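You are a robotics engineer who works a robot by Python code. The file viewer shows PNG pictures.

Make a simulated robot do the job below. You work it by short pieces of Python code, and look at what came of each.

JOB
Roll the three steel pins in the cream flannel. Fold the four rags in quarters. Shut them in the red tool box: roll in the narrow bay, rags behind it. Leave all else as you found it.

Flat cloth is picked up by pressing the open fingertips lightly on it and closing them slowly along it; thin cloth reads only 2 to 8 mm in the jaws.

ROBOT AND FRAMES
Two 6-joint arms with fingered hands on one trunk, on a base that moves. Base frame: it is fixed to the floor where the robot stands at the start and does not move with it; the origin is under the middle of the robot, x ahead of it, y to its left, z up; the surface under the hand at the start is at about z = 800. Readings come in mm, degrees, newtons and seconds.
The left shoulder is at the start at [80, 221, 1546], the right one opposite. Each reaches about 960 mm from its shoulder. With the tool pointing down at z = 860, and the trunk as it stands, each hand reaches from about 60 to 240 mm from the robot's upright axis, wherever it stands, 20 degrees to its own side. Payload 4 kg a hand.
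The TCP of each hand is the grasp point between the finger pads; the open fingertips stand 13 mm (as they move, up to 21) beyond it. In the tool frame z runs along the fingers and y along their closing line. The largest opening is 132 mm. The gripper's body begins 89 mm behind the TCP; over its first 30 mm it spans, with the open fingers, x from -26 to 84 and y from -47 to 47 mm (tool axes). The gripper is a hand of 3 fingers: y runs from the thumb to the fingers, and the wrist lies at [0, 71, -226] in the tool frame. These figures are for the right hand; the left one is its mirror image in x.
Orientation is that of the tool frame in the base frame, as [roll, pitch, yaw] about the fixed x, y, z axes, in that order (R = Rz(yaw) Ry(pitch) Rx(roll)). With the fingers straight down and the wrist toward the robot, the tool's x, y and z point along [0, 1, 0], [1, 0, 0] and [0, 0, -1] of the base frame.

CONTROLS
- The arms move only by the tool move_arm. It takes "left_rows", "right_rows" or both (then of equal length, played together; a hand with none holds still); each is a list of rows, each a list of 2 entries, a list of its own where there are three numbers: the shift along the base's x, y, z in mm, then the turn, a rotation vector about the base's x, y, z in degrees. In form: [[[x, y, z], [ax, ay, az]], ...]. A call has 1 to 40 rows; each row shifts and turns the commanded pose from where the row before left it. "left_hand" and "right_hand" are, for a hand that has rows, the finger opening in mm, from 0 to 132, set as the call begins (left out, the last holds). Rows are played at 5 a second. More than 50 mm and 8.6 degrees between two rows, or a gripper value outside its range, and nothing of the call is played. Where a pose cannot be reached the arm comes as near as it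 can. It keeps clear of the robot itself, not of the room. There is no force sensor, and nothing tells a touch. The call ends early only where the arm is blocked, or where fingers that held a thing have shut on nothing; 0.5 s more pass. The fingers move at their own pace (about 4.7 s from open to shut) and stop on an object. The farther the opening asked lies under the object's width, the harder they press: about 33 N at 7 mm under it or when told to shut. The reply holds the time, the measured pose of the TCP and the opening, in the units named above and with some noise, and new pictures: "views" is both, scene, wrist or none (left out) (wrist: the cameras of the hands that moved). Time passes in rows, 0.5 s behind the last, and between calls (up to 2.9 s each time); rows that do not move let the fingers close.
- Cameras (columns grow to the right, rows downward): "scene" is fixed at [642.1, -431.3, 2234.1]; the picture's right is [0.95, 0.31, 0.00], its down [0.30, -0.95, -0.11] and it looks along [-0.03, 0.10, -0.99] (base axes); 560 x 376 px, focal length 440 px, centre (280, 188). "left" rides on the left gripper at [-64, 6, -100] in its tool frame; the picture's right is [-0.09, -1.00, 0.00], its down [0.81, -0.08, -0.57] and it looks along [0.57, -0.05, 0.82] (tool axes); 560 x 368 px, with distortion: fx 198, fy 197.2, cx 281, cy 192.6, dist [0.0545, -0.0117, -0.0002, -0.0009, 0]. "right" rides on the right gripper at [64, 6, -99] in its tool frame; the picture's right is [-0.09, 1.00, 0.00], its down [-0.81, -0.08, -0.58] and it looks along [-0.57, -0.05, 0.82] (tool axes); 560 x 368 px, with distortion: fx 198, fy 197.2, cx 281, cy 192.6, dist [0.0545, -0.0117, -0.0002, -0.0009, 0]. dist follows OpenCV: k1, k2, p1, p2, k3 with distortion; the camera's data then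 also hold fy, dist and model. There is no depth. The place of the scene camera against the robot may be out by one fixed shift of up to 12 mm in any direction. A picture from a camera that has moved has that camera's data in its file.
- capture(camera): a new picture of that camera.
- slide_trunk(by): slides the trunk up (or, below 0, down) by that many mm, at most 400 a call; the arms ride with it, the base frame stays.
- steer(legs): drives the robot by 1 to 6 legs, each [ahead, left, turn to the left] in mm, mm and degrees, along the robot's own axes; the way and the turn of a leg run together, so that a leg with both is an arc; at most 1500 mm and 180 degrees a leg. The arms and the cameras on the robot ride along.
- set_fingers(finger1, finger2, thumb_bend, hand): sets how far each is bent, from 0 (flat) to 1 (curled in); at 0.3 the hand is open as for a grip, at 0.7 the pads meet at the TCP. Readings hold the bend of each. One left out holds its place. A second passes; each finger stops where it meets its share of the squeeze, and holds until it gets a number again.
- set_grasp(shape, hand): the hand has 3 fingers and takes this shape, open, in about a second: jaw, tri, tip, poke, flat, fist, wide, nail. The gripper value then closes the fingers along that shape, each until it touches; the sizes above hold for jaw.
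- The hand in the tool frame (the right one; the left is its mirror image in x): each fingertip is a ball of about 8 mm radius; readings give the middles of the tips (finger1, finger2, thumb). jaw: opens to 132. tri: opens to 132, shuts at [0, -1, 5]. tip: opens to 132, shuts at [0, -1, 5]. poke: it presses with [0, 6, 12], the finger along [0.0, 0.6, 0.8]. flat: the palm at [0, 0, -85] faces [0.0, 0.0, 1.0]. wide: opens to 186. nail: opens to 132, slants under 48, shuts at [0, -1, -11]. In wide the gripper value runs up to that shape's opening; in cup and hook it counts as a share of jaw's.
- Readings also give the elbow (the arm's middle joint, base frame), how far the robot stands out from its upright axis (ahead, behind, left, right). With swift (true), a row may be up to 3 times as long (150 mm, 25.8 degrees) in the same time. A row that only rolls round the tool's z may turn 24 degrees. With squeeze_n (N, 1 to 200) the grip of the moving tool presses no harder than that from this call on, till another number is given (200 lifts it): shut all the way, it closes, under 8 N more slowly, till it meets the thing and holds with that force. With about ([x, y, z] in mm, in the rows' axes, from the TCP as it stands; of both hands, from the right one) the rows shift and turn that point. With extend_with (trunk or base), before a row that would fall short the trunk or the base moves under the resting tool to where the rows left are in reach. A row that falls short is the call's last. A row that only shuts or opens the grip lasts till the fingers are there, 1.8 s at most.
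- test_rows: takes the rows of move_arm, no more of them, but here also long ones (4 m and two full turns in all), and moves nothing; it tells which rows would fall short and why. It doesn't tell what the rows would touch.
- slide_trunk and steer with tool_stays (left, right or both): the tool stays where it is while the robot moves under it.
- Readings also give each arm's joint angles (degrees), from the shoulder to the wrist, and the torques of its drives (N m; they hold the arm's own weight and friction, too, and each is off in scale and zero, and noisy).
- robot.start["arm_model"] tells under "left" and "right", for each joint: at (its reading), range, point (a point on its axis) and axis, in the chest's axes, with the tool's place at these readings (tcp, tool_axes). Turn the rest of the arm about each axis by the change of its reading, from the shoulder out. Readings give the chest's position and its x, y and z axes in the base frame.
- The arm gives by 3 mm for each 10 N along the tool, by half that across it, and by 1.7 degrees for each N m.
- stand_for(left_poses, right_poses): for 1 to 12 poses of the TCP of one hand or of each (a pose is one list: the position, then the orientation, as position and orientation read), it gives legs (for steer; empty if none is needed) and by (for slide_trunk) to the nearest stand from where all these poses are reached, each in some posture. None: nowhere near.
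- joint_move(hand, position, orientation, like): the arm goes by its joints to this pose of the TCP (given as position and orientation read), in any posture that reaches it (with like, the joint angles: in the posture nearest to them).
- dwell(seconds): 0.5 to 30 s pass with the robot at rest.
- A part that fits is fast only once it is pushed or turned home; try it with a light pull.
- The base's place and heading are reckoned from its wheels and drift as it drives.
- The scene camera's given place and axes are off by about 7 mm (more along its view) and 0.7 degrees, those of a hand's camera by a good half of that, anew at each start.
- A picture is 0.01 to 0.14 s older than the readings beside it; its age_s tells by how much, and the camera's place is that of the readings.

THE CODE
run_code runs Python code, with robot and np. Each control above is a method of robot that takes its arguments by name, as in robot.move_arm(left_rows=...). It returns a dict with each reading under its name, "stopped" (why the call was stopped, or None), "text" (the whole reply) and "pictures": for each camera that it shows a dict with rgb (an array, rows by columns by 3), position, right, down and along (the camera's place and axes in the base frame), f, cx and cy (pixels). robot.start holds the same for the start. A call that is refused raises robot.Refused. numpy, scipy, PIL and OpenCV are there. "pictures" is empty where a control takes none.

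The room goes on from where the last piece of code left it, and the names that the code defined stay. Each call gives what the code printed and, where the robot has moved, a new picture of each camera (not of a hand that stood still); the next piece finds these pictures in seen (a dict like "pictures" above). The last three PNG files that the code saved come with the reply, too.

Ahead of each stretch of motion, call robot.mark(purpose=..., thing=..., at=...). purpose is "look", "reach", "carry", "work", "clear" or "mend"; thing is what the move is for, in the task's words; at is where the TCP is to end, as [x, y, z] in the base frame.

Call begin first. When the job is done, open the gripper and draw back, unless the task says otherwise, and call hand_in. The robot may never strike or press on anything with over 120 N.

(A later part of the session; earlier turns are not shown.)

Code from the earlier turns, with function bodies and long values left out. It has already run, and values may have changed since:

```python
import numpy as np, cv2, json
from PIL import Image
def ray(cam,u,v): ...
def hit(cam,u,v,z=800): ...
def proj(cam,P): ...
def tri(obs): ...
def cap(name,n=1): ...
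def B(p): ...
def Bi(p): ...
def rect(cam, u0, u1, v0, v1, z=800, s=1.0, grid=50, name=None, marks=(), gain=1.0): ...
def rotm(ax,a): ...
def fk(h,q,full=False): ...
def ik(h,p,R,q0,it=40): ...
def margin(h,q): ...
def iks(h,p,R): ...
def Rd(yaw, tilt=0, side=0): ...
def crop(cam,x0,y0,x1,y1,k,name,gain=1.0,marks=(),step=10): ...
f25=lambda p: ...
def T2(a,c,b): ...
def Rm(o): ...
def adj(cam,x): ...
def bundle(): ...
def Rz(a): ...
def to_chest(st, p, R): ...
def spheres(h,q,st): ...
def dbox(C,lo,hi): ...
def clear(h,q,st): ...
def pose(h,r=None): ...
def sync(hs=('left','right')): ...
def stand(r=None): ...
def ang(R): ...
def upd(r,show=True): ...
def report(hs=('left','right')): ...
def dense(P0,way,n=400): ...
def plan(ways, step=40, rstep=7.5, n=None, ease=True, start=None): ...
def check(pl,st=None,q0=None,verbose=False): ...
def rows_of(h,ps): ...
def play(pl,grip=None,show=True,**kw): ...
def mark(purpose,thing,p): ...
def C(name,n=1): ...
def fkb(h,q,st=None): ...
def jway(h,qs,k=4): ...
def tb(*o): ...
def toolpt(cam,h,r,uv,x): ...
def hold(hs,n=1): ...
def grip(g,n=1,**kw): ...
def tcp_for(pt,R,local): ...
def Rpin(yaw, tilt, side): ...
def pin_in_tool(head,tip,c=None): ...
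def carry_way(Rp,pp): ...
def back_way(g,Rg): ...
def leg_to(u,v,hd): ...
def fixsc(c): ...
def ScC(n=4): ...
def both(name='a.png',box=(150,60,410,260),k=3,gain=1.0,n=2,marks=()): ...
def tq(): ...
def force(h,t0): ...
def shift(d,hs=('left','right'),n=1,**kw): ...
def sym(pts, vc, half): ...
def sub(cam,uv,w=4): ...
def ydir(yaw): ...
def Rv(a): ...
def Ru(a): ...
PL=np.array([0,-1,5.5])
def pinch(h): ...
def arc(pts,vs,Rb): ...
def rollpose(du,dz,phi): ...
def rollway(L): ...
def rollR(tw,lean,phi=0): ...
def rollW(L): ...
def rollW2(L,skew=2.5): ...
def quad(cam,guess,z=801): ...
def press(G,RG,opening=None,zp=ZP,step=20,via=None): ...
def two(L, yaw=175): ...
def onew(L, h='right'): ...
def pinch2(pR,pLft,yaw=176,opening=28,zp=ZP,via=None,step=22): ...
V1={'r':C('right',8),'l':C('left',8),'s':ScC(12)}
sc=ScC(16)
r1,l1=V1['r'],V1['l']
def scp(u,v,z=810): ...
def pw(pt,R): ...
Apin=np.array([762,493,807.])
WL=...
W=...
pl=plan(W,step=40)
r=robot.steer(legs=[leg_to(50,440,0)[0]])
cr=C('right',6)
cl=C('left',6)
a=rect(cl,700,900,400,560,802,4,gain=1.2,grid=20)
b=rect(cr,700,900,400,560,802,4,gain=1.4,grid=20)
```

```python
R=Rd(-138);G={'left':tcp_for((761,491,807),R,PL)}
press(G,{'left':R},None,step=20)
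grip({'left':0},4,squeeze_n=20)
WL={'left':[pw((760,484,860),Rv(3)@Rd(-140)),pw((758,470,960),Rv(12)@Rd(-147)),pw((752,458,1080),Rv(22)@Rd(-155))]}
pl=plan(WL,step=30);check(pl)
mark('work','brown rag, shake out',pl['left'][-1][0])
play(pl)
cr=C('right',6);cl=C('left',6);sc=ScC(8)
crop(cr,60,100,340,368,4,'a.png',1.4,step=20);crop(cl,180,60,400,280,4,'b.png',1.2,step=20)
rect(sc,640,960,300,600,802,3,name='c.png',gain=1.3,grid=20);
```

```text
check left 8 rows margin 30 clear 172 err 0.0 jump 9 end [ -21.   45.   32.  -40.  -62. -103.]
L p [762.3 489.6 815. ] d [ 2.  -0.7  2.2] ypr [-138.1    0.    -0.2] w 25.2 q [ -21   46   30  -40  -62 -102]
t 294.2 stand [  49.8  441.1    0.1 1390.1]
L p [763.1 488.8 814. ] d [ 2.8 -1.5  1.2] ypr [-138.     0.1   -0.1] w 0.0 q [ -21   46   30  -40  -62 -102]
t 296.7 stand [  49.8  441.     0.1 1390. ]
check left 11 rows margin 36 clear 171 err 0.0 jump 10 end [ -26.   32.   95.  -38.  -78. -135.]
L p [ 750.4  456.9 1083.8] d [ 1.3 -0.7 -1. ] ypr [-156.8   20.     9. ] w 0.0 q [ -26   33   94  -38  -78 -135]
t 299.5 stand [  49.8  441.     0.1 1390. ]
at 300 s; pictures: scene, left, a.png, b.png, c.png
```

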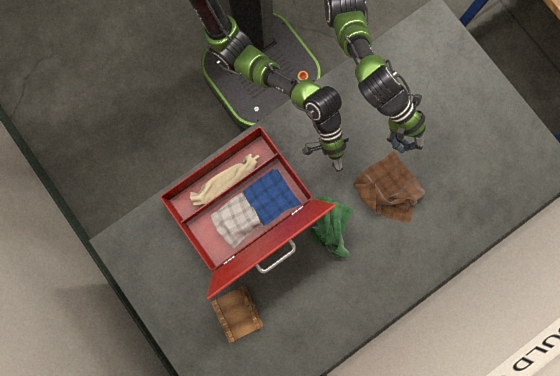

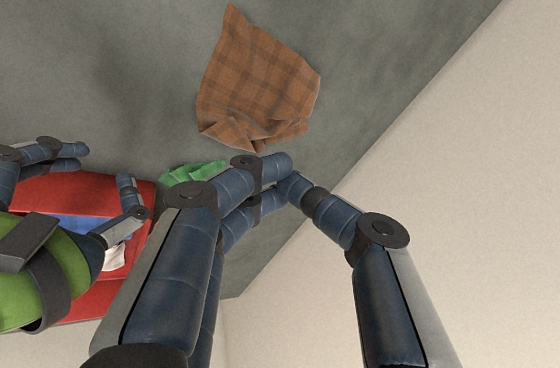

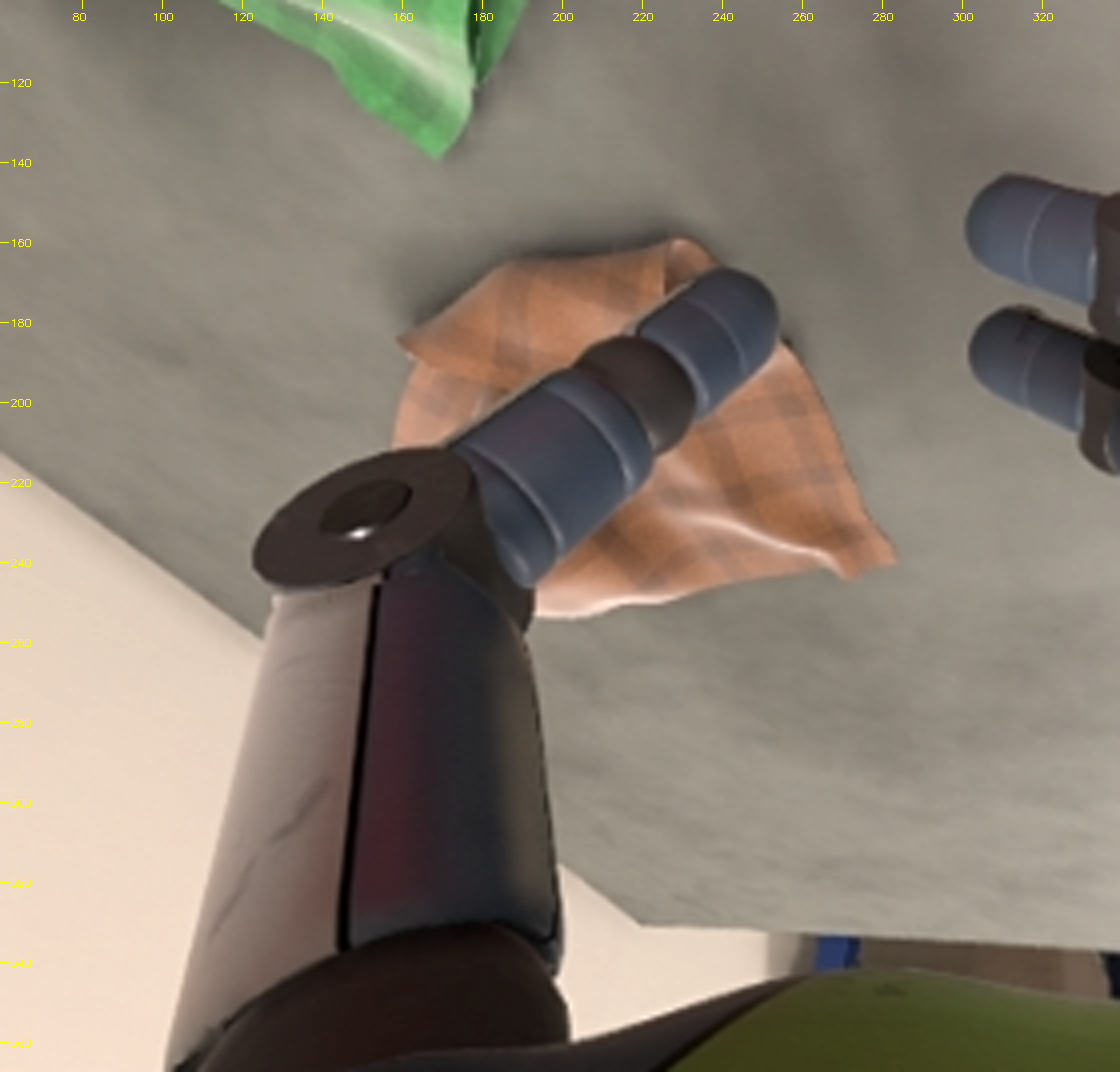

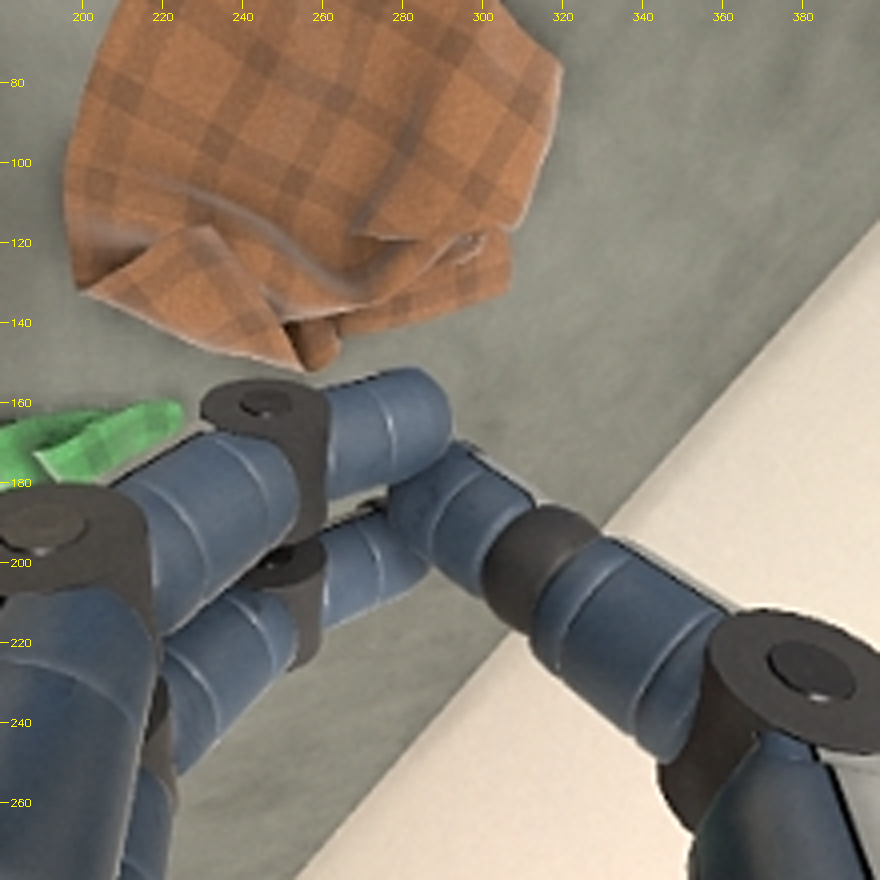

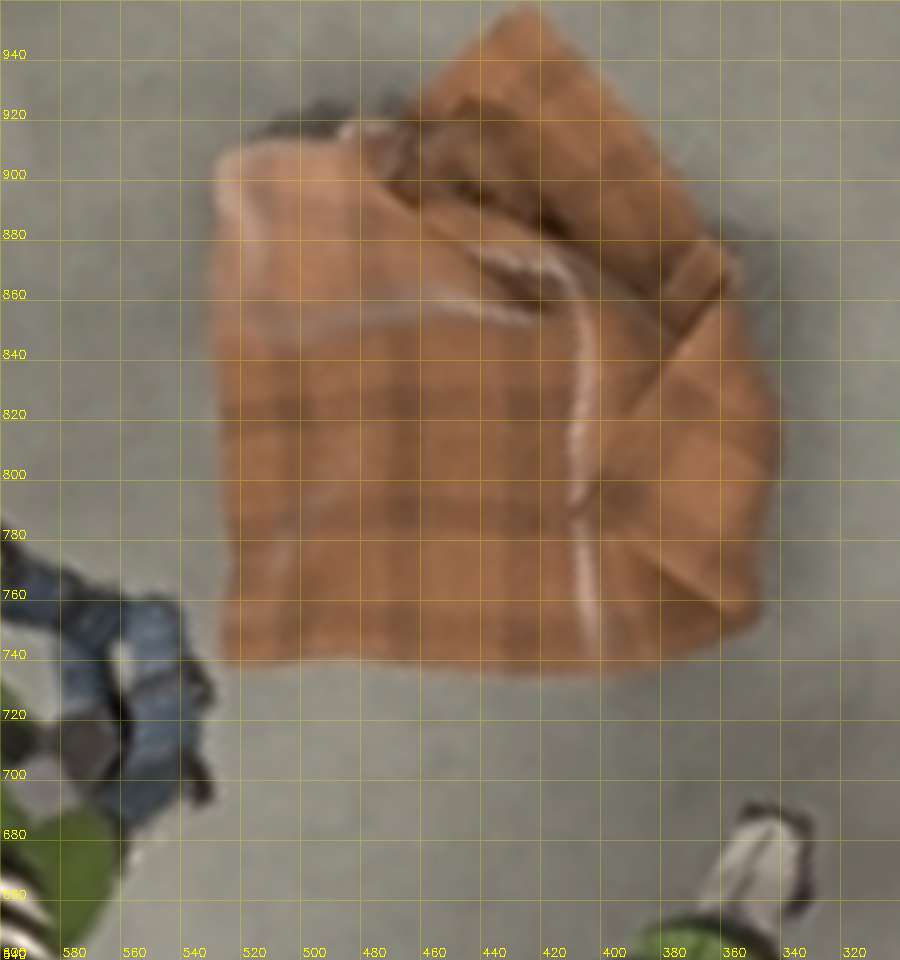

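```python
print(Bi(hit(cr,283.5,240,802)),Bi(hit(cl,231,2,802)))
a=rect(cl,700,960,330,560,802,3,gain=1.2,grid=20);b=rect(cr,700,960,330,560,802,3,gain=1.4,grid=20)
Image.fromarray(np.hstack([a,b])).save('a.png')
cl=C('left',12);crop(cl,185,0,330,165,7,'b.png',1.4,step=10);
```

```text
[734.7 515.5 802. ] [741.5 522.1 802. ]
at 300 s; pictures: a.png, b.png
```

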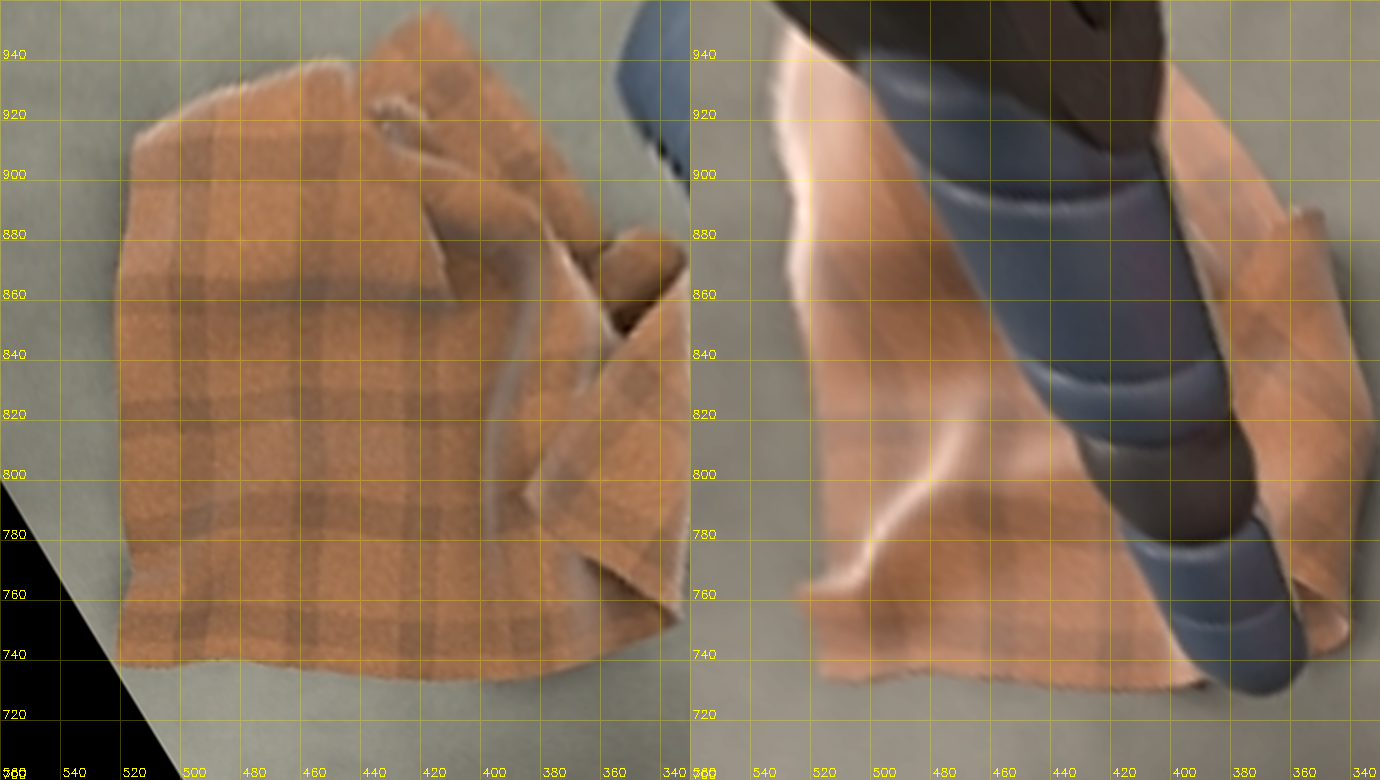

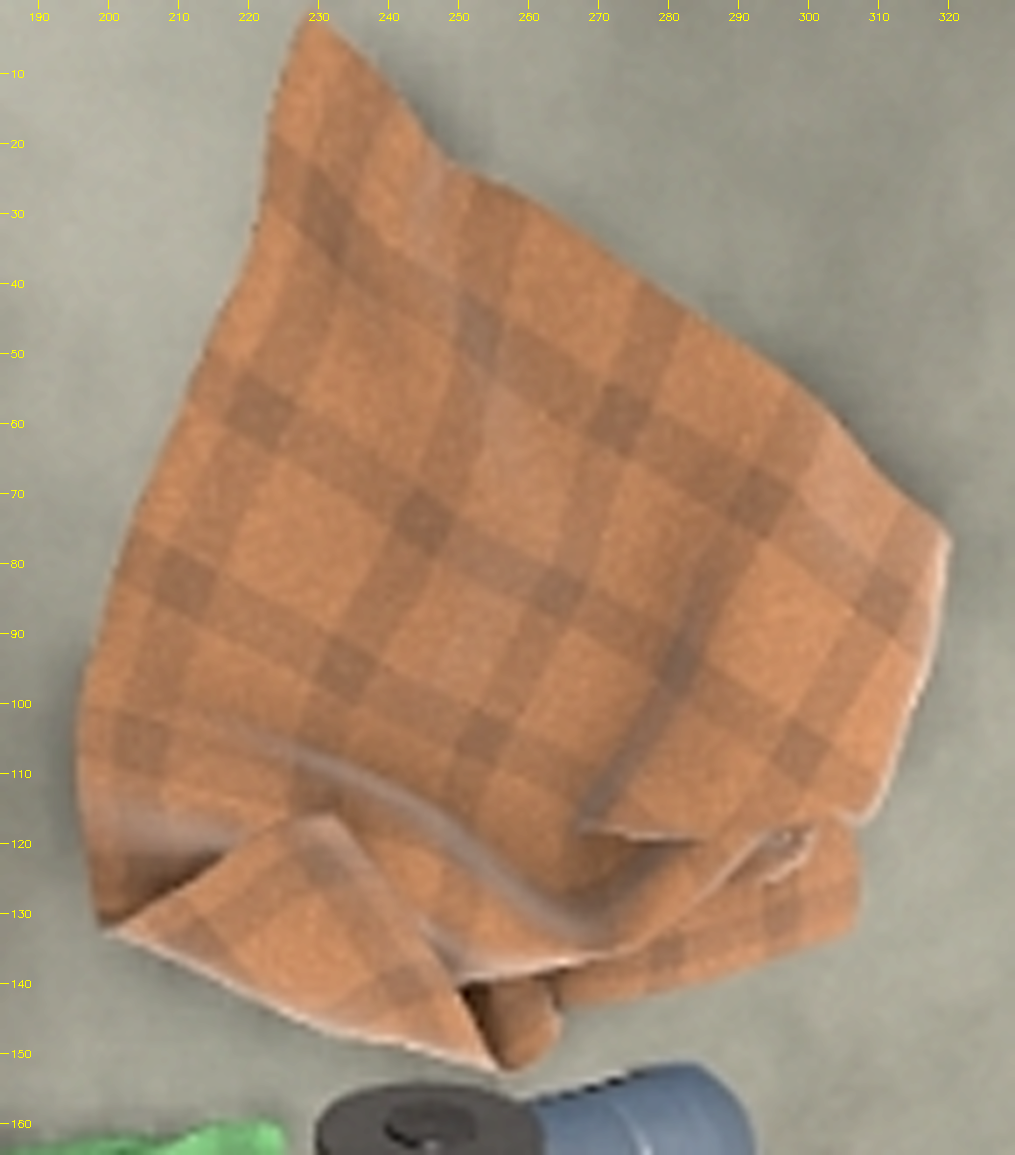

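```python
R=Rd(-178);G={'left':tcp_for((767,500,807),R,PL)}
mark('mend','brown rag, corner',np.r_[G['left'][:2],813])
press(G,{'left':R},28,step=36,via={'left':[pw((762,490,900),Rv(6)@Rd(-174))]})
grip({'left':0},4,squeeze_n=20)
mark('work','brown rag, shake out',(752,458,1085))
pl=plan({'left':[pw((766,496,860),Rv(3)@Rd(-177))]},step=22);check(pl)
play(pl)
both('b.png',(100,60,460,330),2,1.3)
```

```text
check left 12 rows margin 17 clear 217 err 0.0 jump 8 end [ -16.   36.   48.  -16.  -47. -155.]
L p [767.8 499.4 814.8] d [ 1.8 -0.6  2. ] ypr [-177.7   -0.3   -0. ] w 28.3 q [ -16   37   47  -16  -47 -154]
t 302.4 stand [  49.8  441.1    0.1 1390.1]
L p [768.2 499.5 814.6] d [ 2.2 -0.5  1.8] ypr [-177.7   -0.1    0. ] w 0.0 q [ -16   37   48  -16  -47 -154]
t 305.2 stand [  49.8  441.     0.1 1390. ]
check left 5 rows margin 16 clear 227 err 0.0 jump 4 end [ -17.   32.   63.  -16.  -55. -156.]
L p [765.6 495.9 864.5] d [ 0.9 -0.  -0.9] ypr [-177.2    3.     0.3] w 0.0 q [ -17   33   62  -16  -55 -156]
t 306.6 stand [  49.8  441.     0.1 1390. ]
at 307 s; pictures: scene, left, b.png
```

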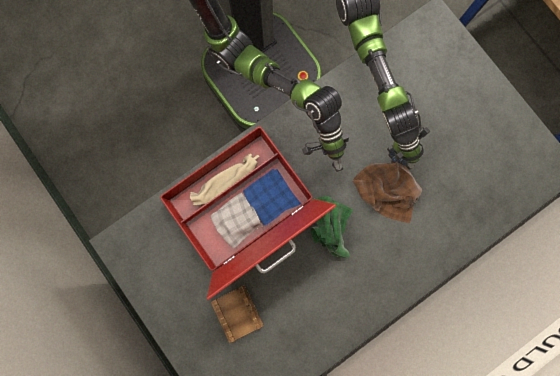

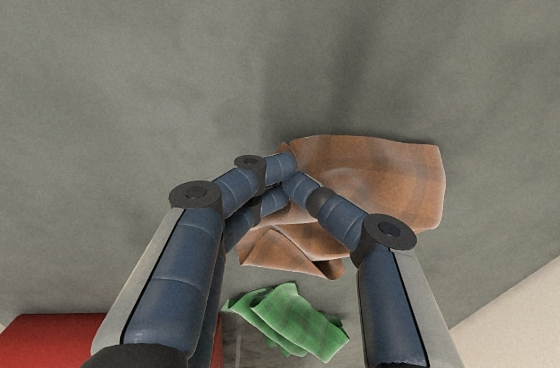

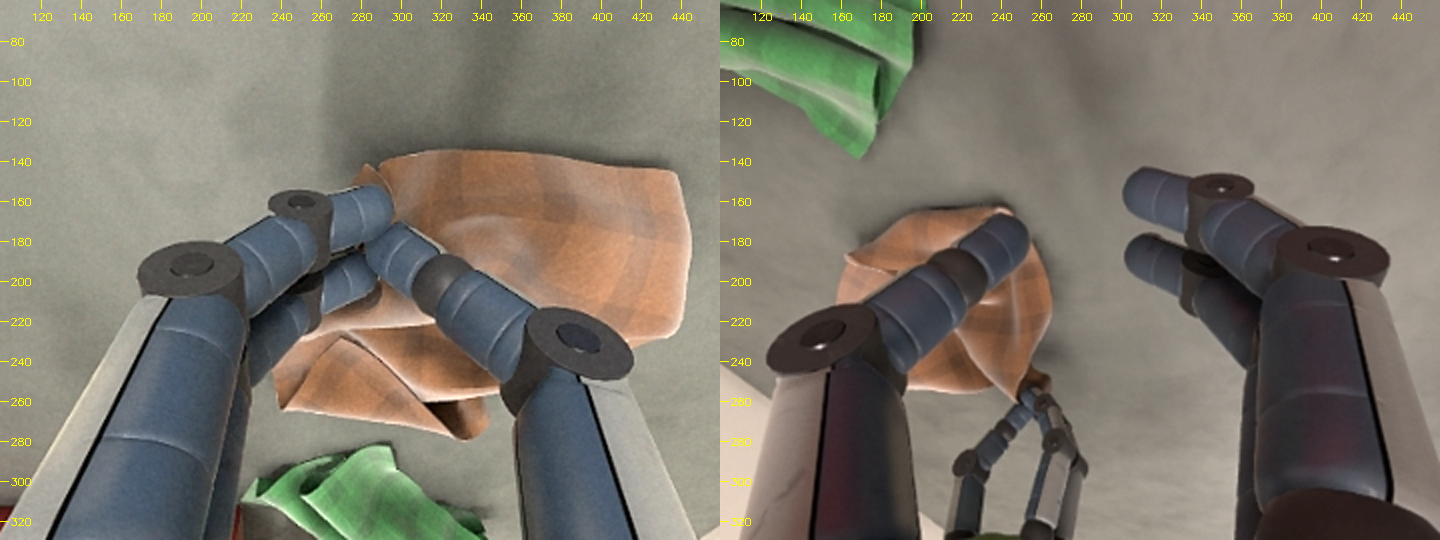

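```python
pl=plan({'left':[pw((745,482,960),Rv(10)@Rd(-174)),pw((712,470,1062),Rv(20)@Rd(-170))]},step=28);check(pl)
play(pl)
cr=C('right',6);cl=C('left',6);sc=ScC(8)
crop(cr,120,120,380,368,4,'a.png',1.4,step=20);crop(cl,180,40,400,260,4,'b.png',1.2,step=20)
rect(sc,620,940,300,600,802,3,name='c.png',gain=1.3,grid=20);
```

```text
check left 10 rows margin 17 clear 226 err 0.0 jump 6 end [ -25.   25.  104.  -28.  -76. -151.]
L p [ 710.   469.2 1066.3] d [ 0.8 -0.7 -0.5] ypr [-170.6   19.7    3.2] w 0.0 q [ -25   25  104  -29  -76 -151]
t 309.1 stand [  49.8  441.     0.1 1390. ]
at 311 s; pictures: scene, left, a.png, b.png, c.png
```

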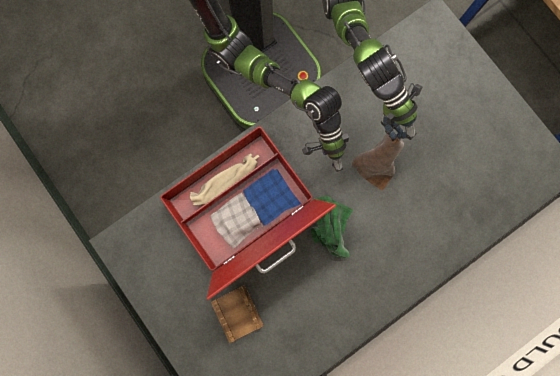

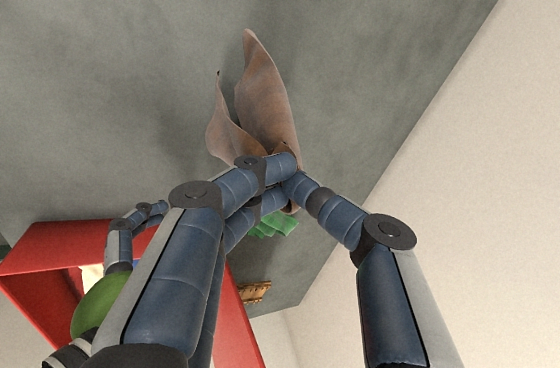

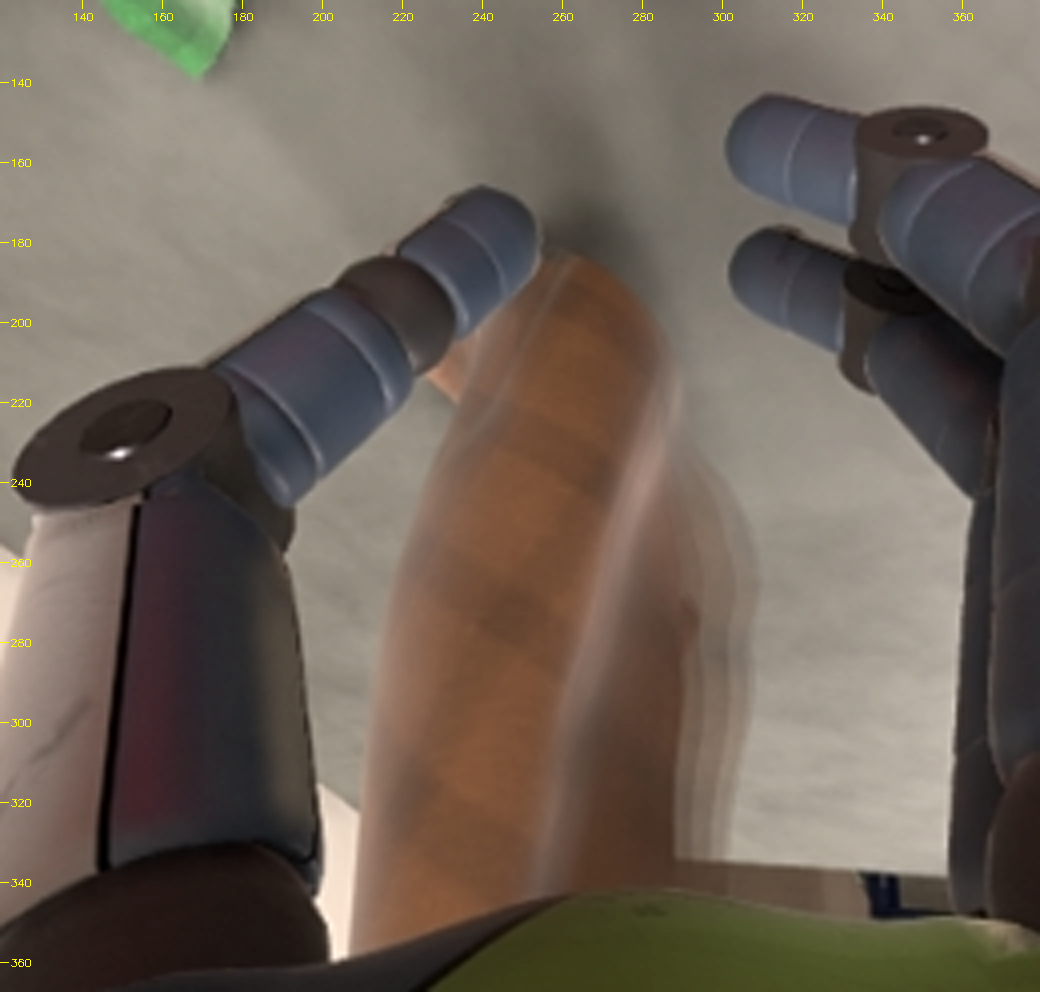

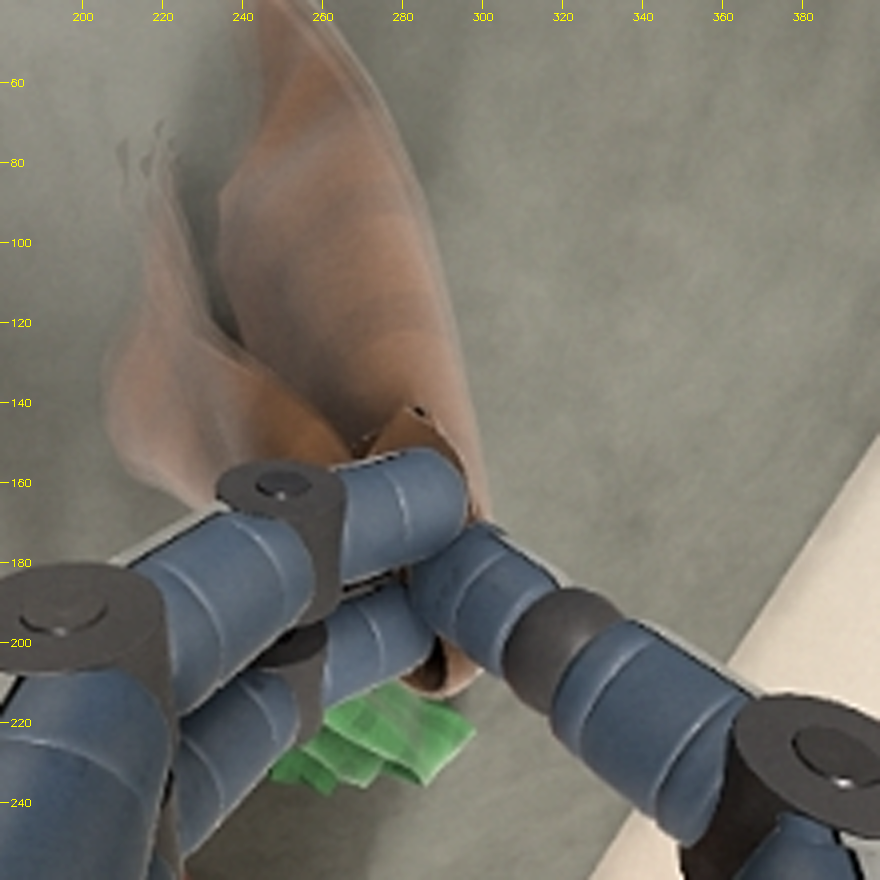

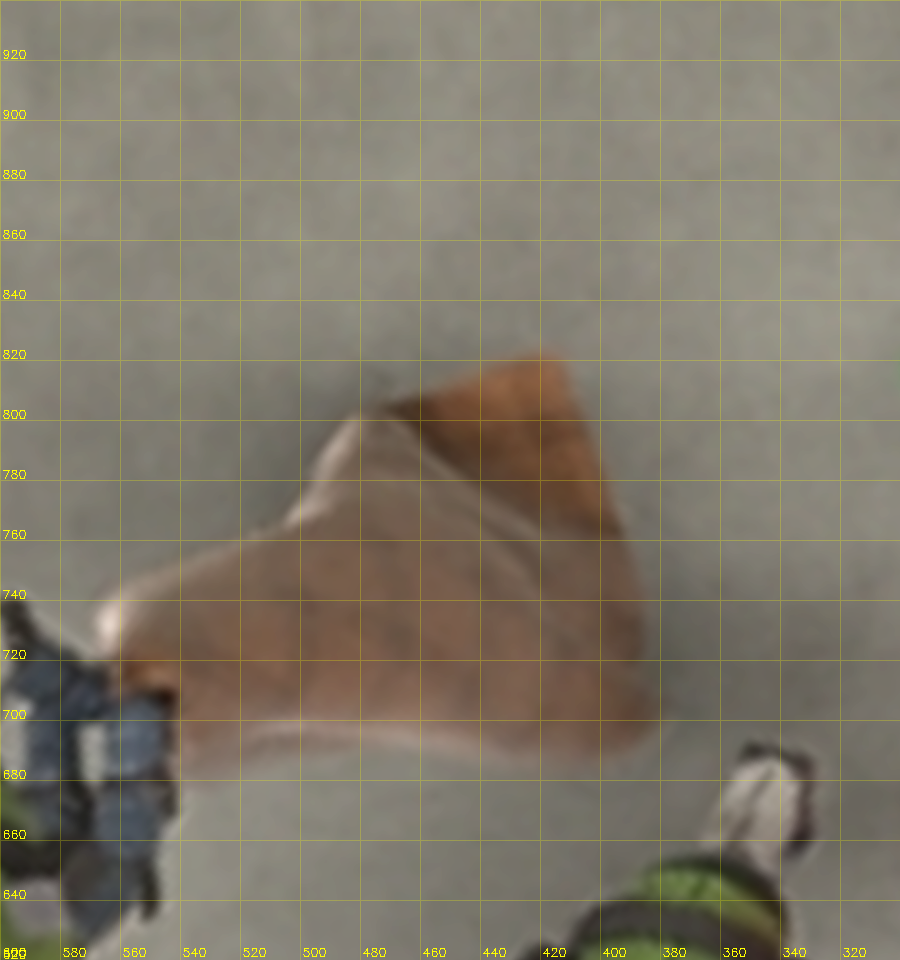

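```python
cr=C('right',3);cl=C('left',3);sc=ScC(4)
crop(cr,160,150,340,368,5,'a.png',1.6,step=20);crop(cl,190,10,330,230,5,'b.png',1.3,step=20)
rect(sc,640,860,360,600,802,4,name='c.png',gain=1.5,grid=20);
```

```text
at 314 s; pictures: a.png, b.png, c.png
```

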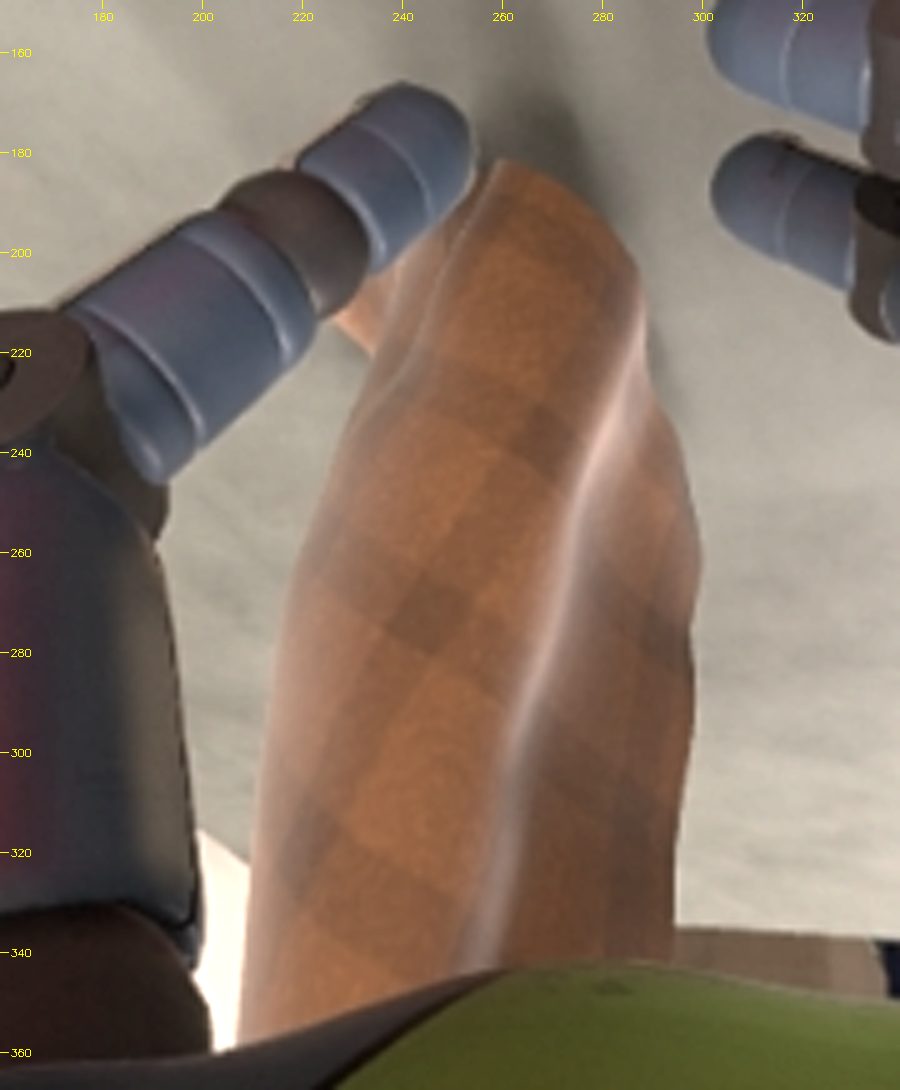

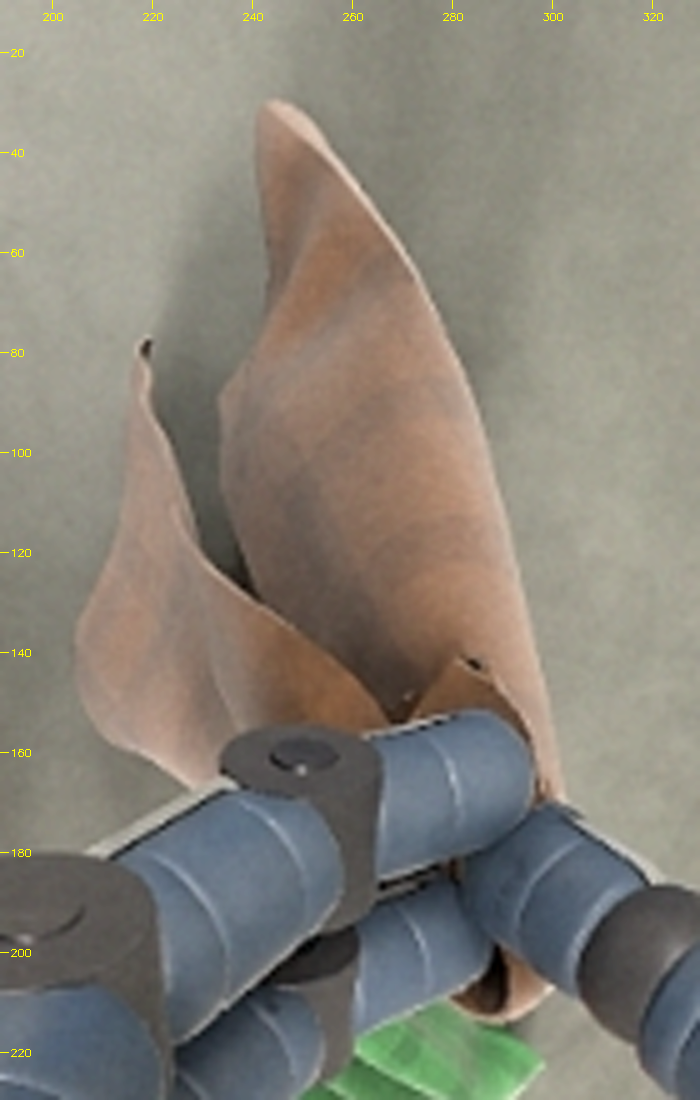

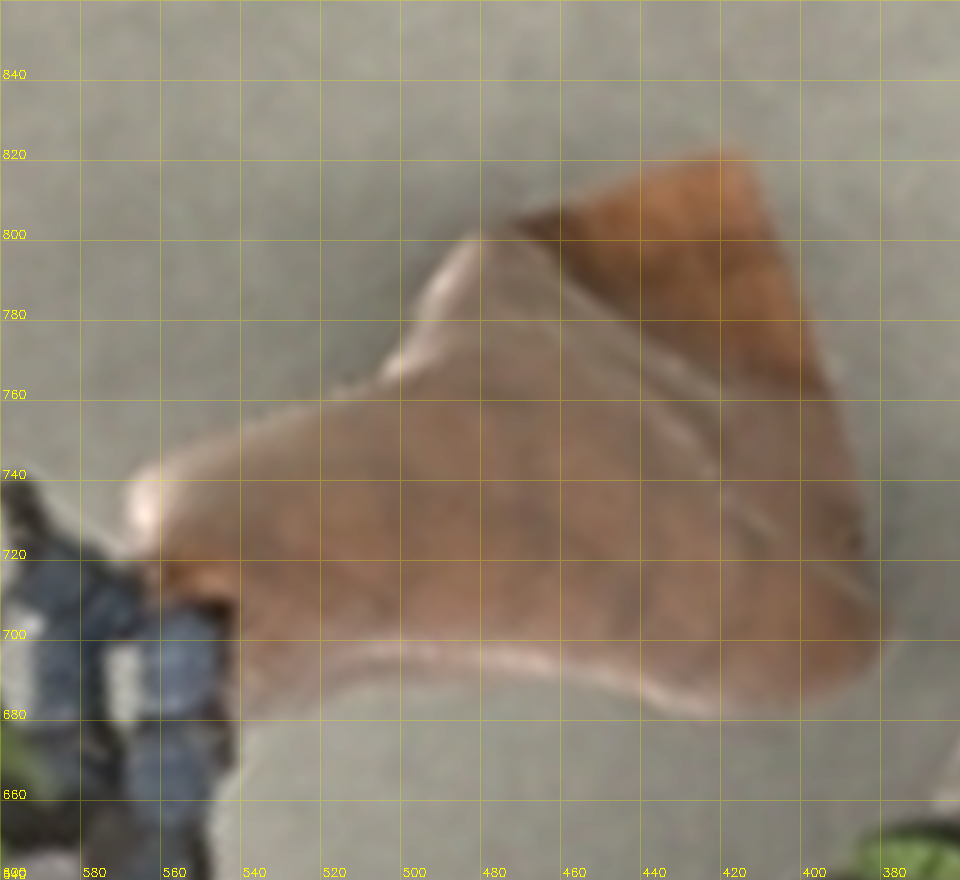

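```python
for z in (802,820,840,860):
    b=Bi(hit(cl,218,77,z));c=Bi(hit(cl,244,29,z));print(z,'B',b,proj(cr,B(b))[0],np.linalg.norm(b-pinch('left')).round(),'C',c,proj(cr,B(c))[0],np.linalg.norm(c-pinch('left')).round())
print('lobe',tb((cr,259,181),(sc,*scp(703,378,802))))
print('D',Bi(hit(sc,*scp(823,415,802),802)))
print('bulge',tb((cr,300,262),(cl,205,138)))
print('edge',tb((cr,296,240),(cl,214,110)),tb((cr,298,290),(cl,228,120)))
print('far lobe',tb((cl,292,214),(sc,*scp(802,478,802))))
print(Bi(cl['position']),Bi(cr['position']))
```

```text
802 B [700.2 476.9 802. ] [294.9 222.9] 260.0 C [729.6 540.7 802. ] [290.6 248.3] 270.0
820 B [698.1 479.6 820. ] [295.4 232.3] 243.0 C [726.  540.2 820. ] [291.1 256.4] 252.0
840 B [695.7 482.7 840. ] [296.1 243.6] 223.0 C [722.  539.6 840. ] [291.8 266.2] 233.0
860 B [693.4 485.8 860. ] [296.9 256.2] 203.0 C [718.  539.1 860. ] [292.5 277.2] 214.0
lobe (array([705.9, 368.2, 834. ]), [2.8, 2.8])
D [823. 415. 802.]
bulge (array([672. , 427.7, 909.3]), [5.7, 5.7])
edge (array([686.6, 447.9, 862.5]), [4.2, 4.2]) (array([688.5, 459.5, 923.1]), [11.0, 11.0])
far lobe (array([ 779.9,  403. , 1017. ]), [19.9, 19.9])
[ 659.3  530.8 1153.1] [ 601.1  254.1 1027.8]
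at 314 s; pictures: none, as the robot has not moved
```

```python
WL={'left':[pw((748,478,1035),Rv(18)@Rd(-170)),pw((790,530,985),Rv(15)@Rd(-170)),pw((808,615,918),Rv(12)@Rd(-170))]}
pl=plan(WL,step=20);check(pl)
mark('work','brown rag, lay out a second corner',pl['left'][-1][0])
play(pl)
cr=C('right',3);cl=C('left',3);sc=ScC(4)
crop(cr,120,120,360,340,4,'a.png',1.5,step=20);crop(cl,100,130,380,340,4,'b.png',1.3,step=20)
rect(sc,640,900,360,680,802,3,name='c.png',gain=1.5,grid=20);
```

```text
check left 14 rows margin 12 clear 231 err 0.0 jump 4 end [  -6.   30.   73.  -14.  -53. -160.]
L p [807.5 614.2 922.4] d [ 1.6 -0.6 -0.8] ypr [-169.9   11.9    2. ] w 0.0 q [  -6   31   73  -14  -53 -160]
t 316.8 stand [  49.8  441.     0.1 1390. ]
at 317 s; pictures: scene, left, a.png, b.png, c.png
```

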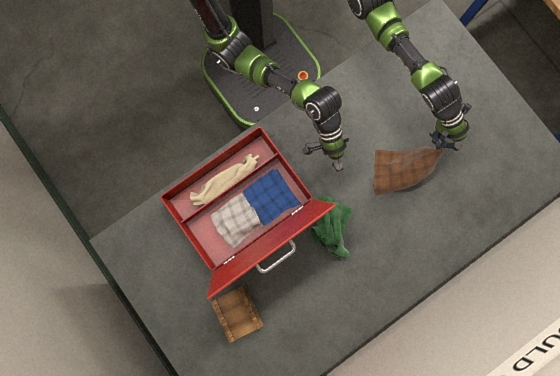

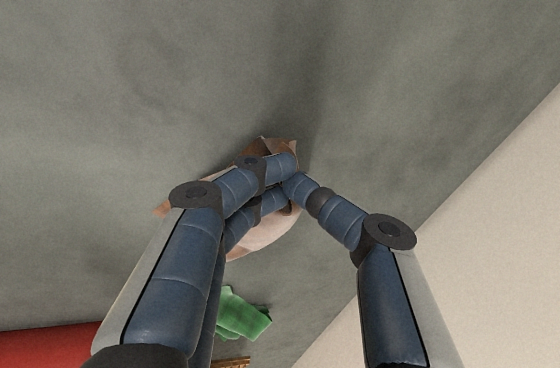

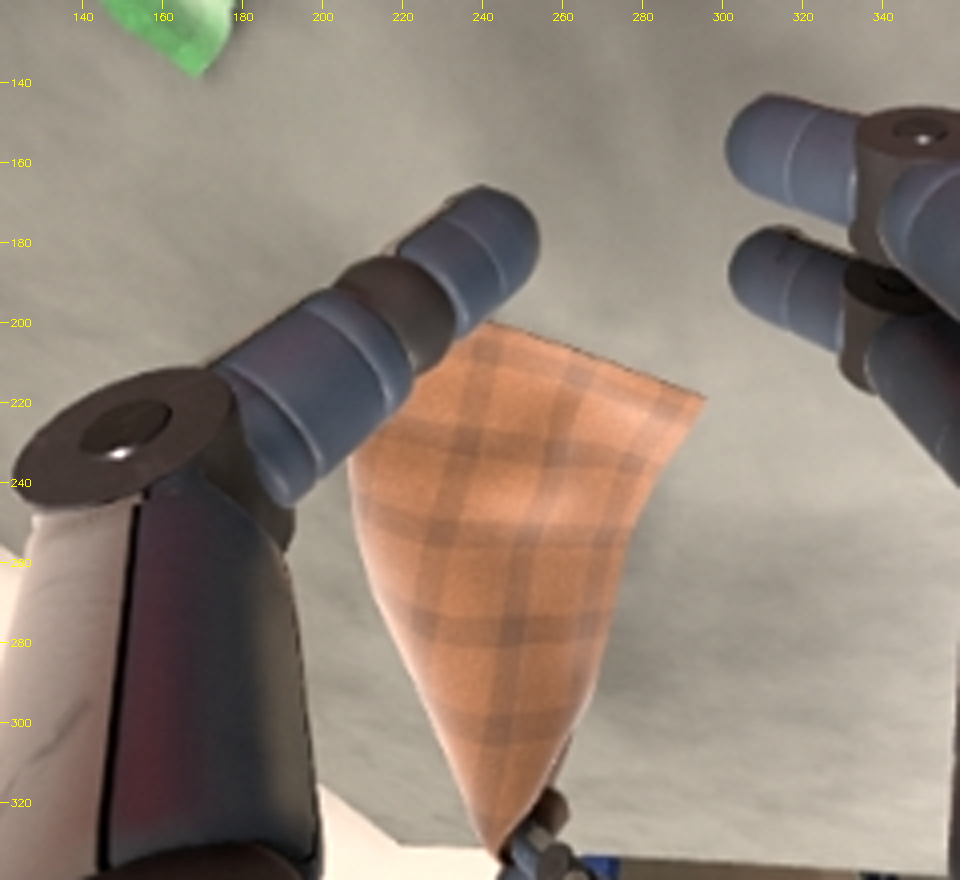

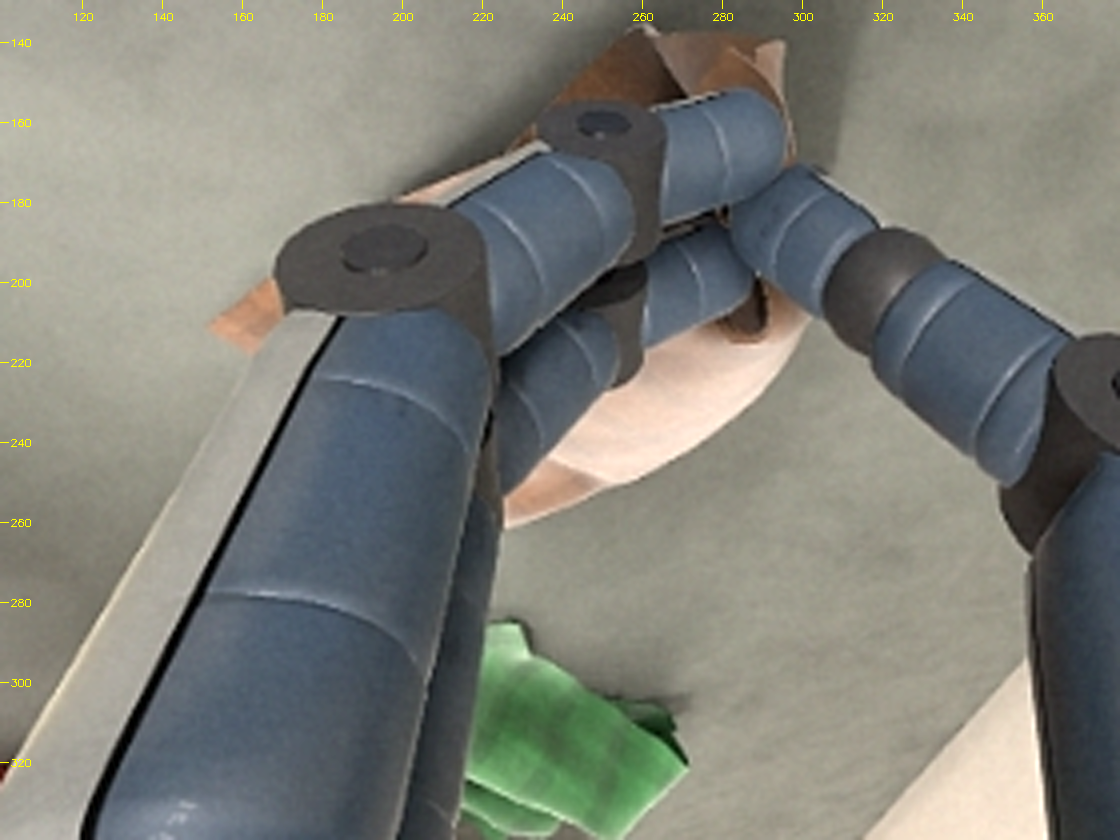

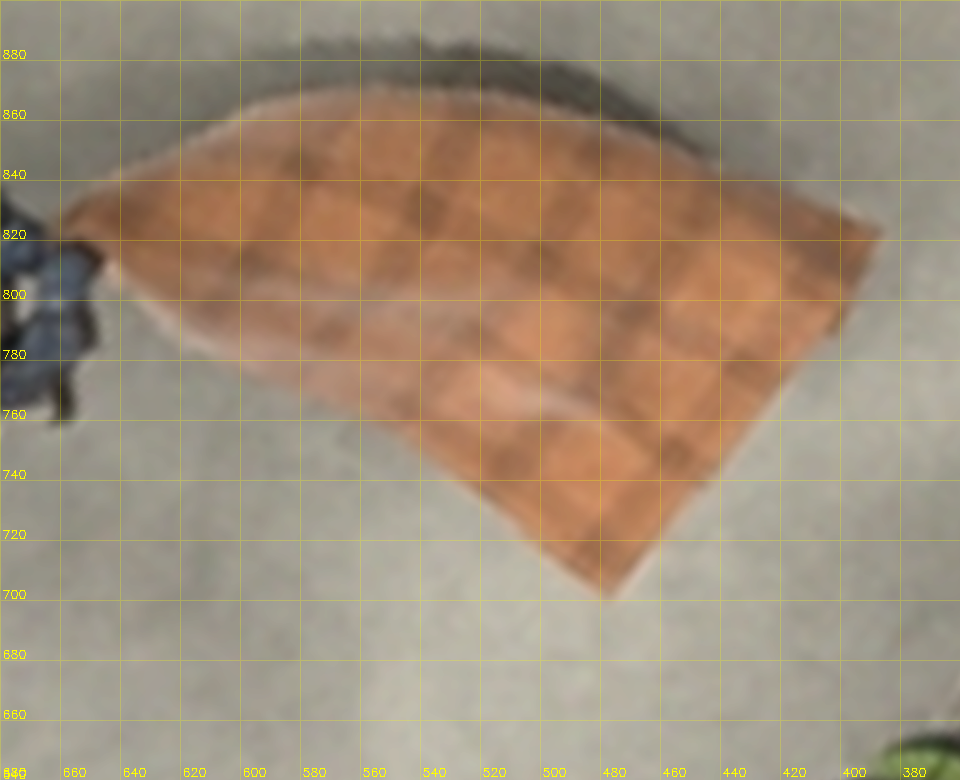

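```python
Bc=(Bi(hit(cr,296,219,802))+Bi(hit(cl,151.5,211.5,802)))/2;print(Bi(hit(cr,296,219,802)),Bi(hit(cl,151.5,211.5,802)),Bi(hit(cr,242,200,802)))
P=np.r_[Bc[:2]+29*np.array([.8,-.6])+18*np.array([.6,.8]),807];print(P)
R=Rd(143);G={'right':tcp_for(P,R,PL)}
mark('reach','brown rag, second corner',np.r_[G['right'][:2],813])
press(G,{'right':R},28,step=30,via={'right':[pw((715,440,865),Rv(3)@Rd(148))]})
grip({'right':0},4,squeeze_n=20)
mark('work','brown rag, spread',(850,335,1085))
pl=plan({'right':[pw((738,462,865),Rv(4)@Rd(148))]},step=22);check(pl)
play(pl)
both('b.png',(100,60,460,330),2,1.3)
```

```text
[695.5 468.7 802. ] [699.5 474.3 802. ] [767.2 411.3 802. ]
[731.5 468.5 807. ]
check right 12 rows margin 24 clear 106 err 0.0 jump 11 end [ -28.   45.   31.  -40.  -64. -100.]
R p [732.7 471.  814.6] d [2.  1.9 1.8] ypr [143.   -0.3   0.1] w 28.3 q [ -28   45   32  -40  -64 -101]
t 319.7 stand [  49.8  441.     0.1 1390.2]
R p [734.  471.3 814.4] d [3.3 2.1 1.6] ypr [143.   -0.1   0. ] w 0.0 q [ -28   45   32  -40  -64 -101]
t 322.5 stand [  49.8  441.     0.1 1390. ]
check right 5 rows margin 34 clear 183 err 0.0 jump 7 end [ -28.   37.   55.  -38.  -70. -113.]
R p [737.8 462.6 869.7] d [ 1.   0.1 -0.7] ypr [148.1   3.3  -1.9] w 0.0 q [ -28   37   56  -38  -71 -114]
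t 324.0 stand [  49.8  441.     0.1 1390. ]
at 324 s; pictures: scene, right, b.png
```

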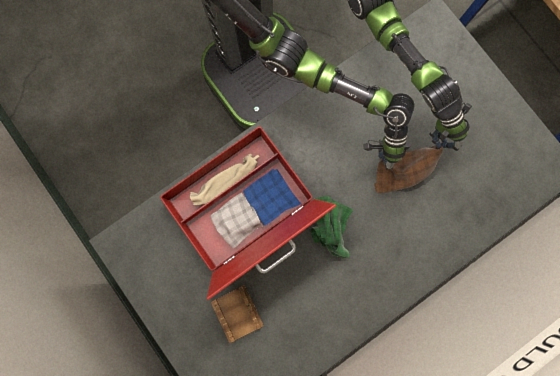

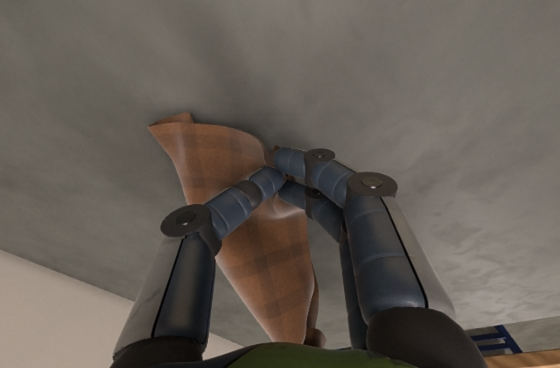

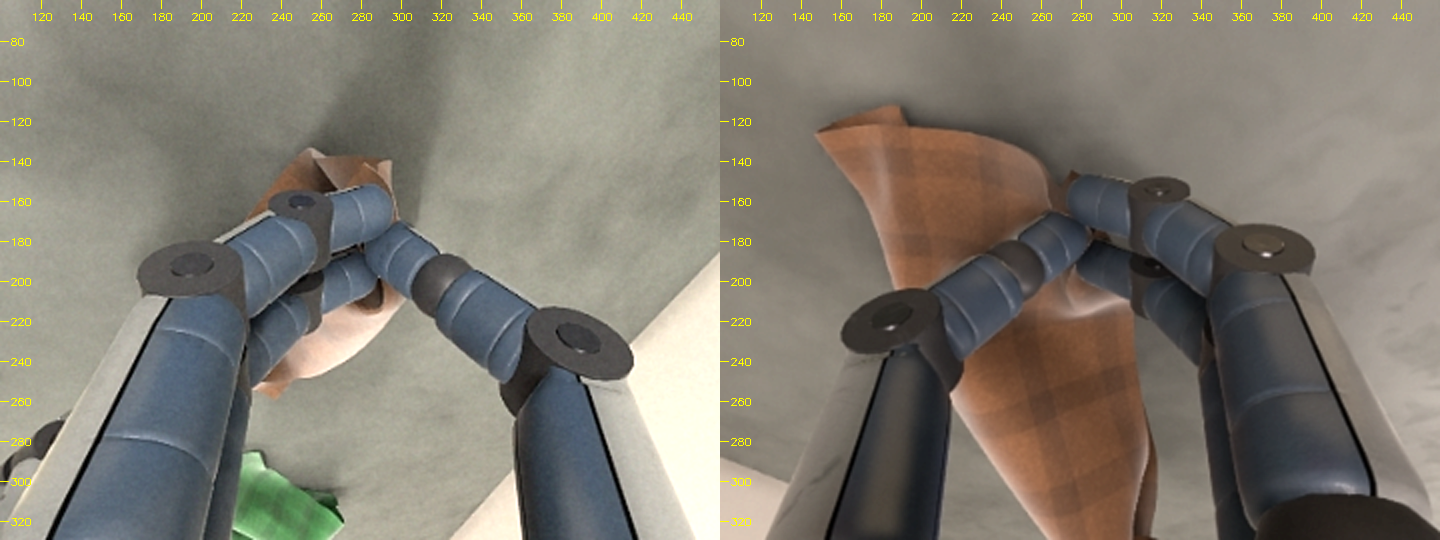

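```python
vc=465
E=two([(850,vc,1078,117,22)],176)
W={'right':[pw((775,410,950),Rv(10)@Rd(160))]+E['right'],'left':[pw((822,604,980),Rv(15)@Rd(-172))]+E['left']}
pl=plan(W,step=26);check(pl)
print([round(np.linalg.norm(a[0]-b[0])) for a,b in zip(pl['left'],pl['right'])])
play(pl)
robot.dwell(seconds=0.8)
both('b.png',(100,0,460,368),2,1.3,n=1)
```

```text
check right 12 rows margin 10 clear 55 err 0.0 jump 5 end [ -13.   39.   81.  -16.  -60. -162.]
check left 12 rows margin 5 clear 322 err 0.0 jump 1 end [  -8.   38.   83.  -11.  -60. -167.]
[178, 184, 190, 197, 202, 208, 214, 219, 224, 229, 233, 234]
R p [ 848.4  349.2 1082.7] d [ 1.4  1.1 -0. ] ypr [176.4  21.8  -1.5] w 0.0 q [ -13   40   81  -16  -61 -162]
L p [ 848.6  581.2 1081.9] d [ 1.6 -0.7 -0.8] ypr [-176.2   21.7    1.5] w 0.0 q [  -9   38   83  -12  -61 -167]
t 327.1 stand [  49.8  441.     0.1 1390. ]
at 328 s; pictures: scene, right, left, b.png
```

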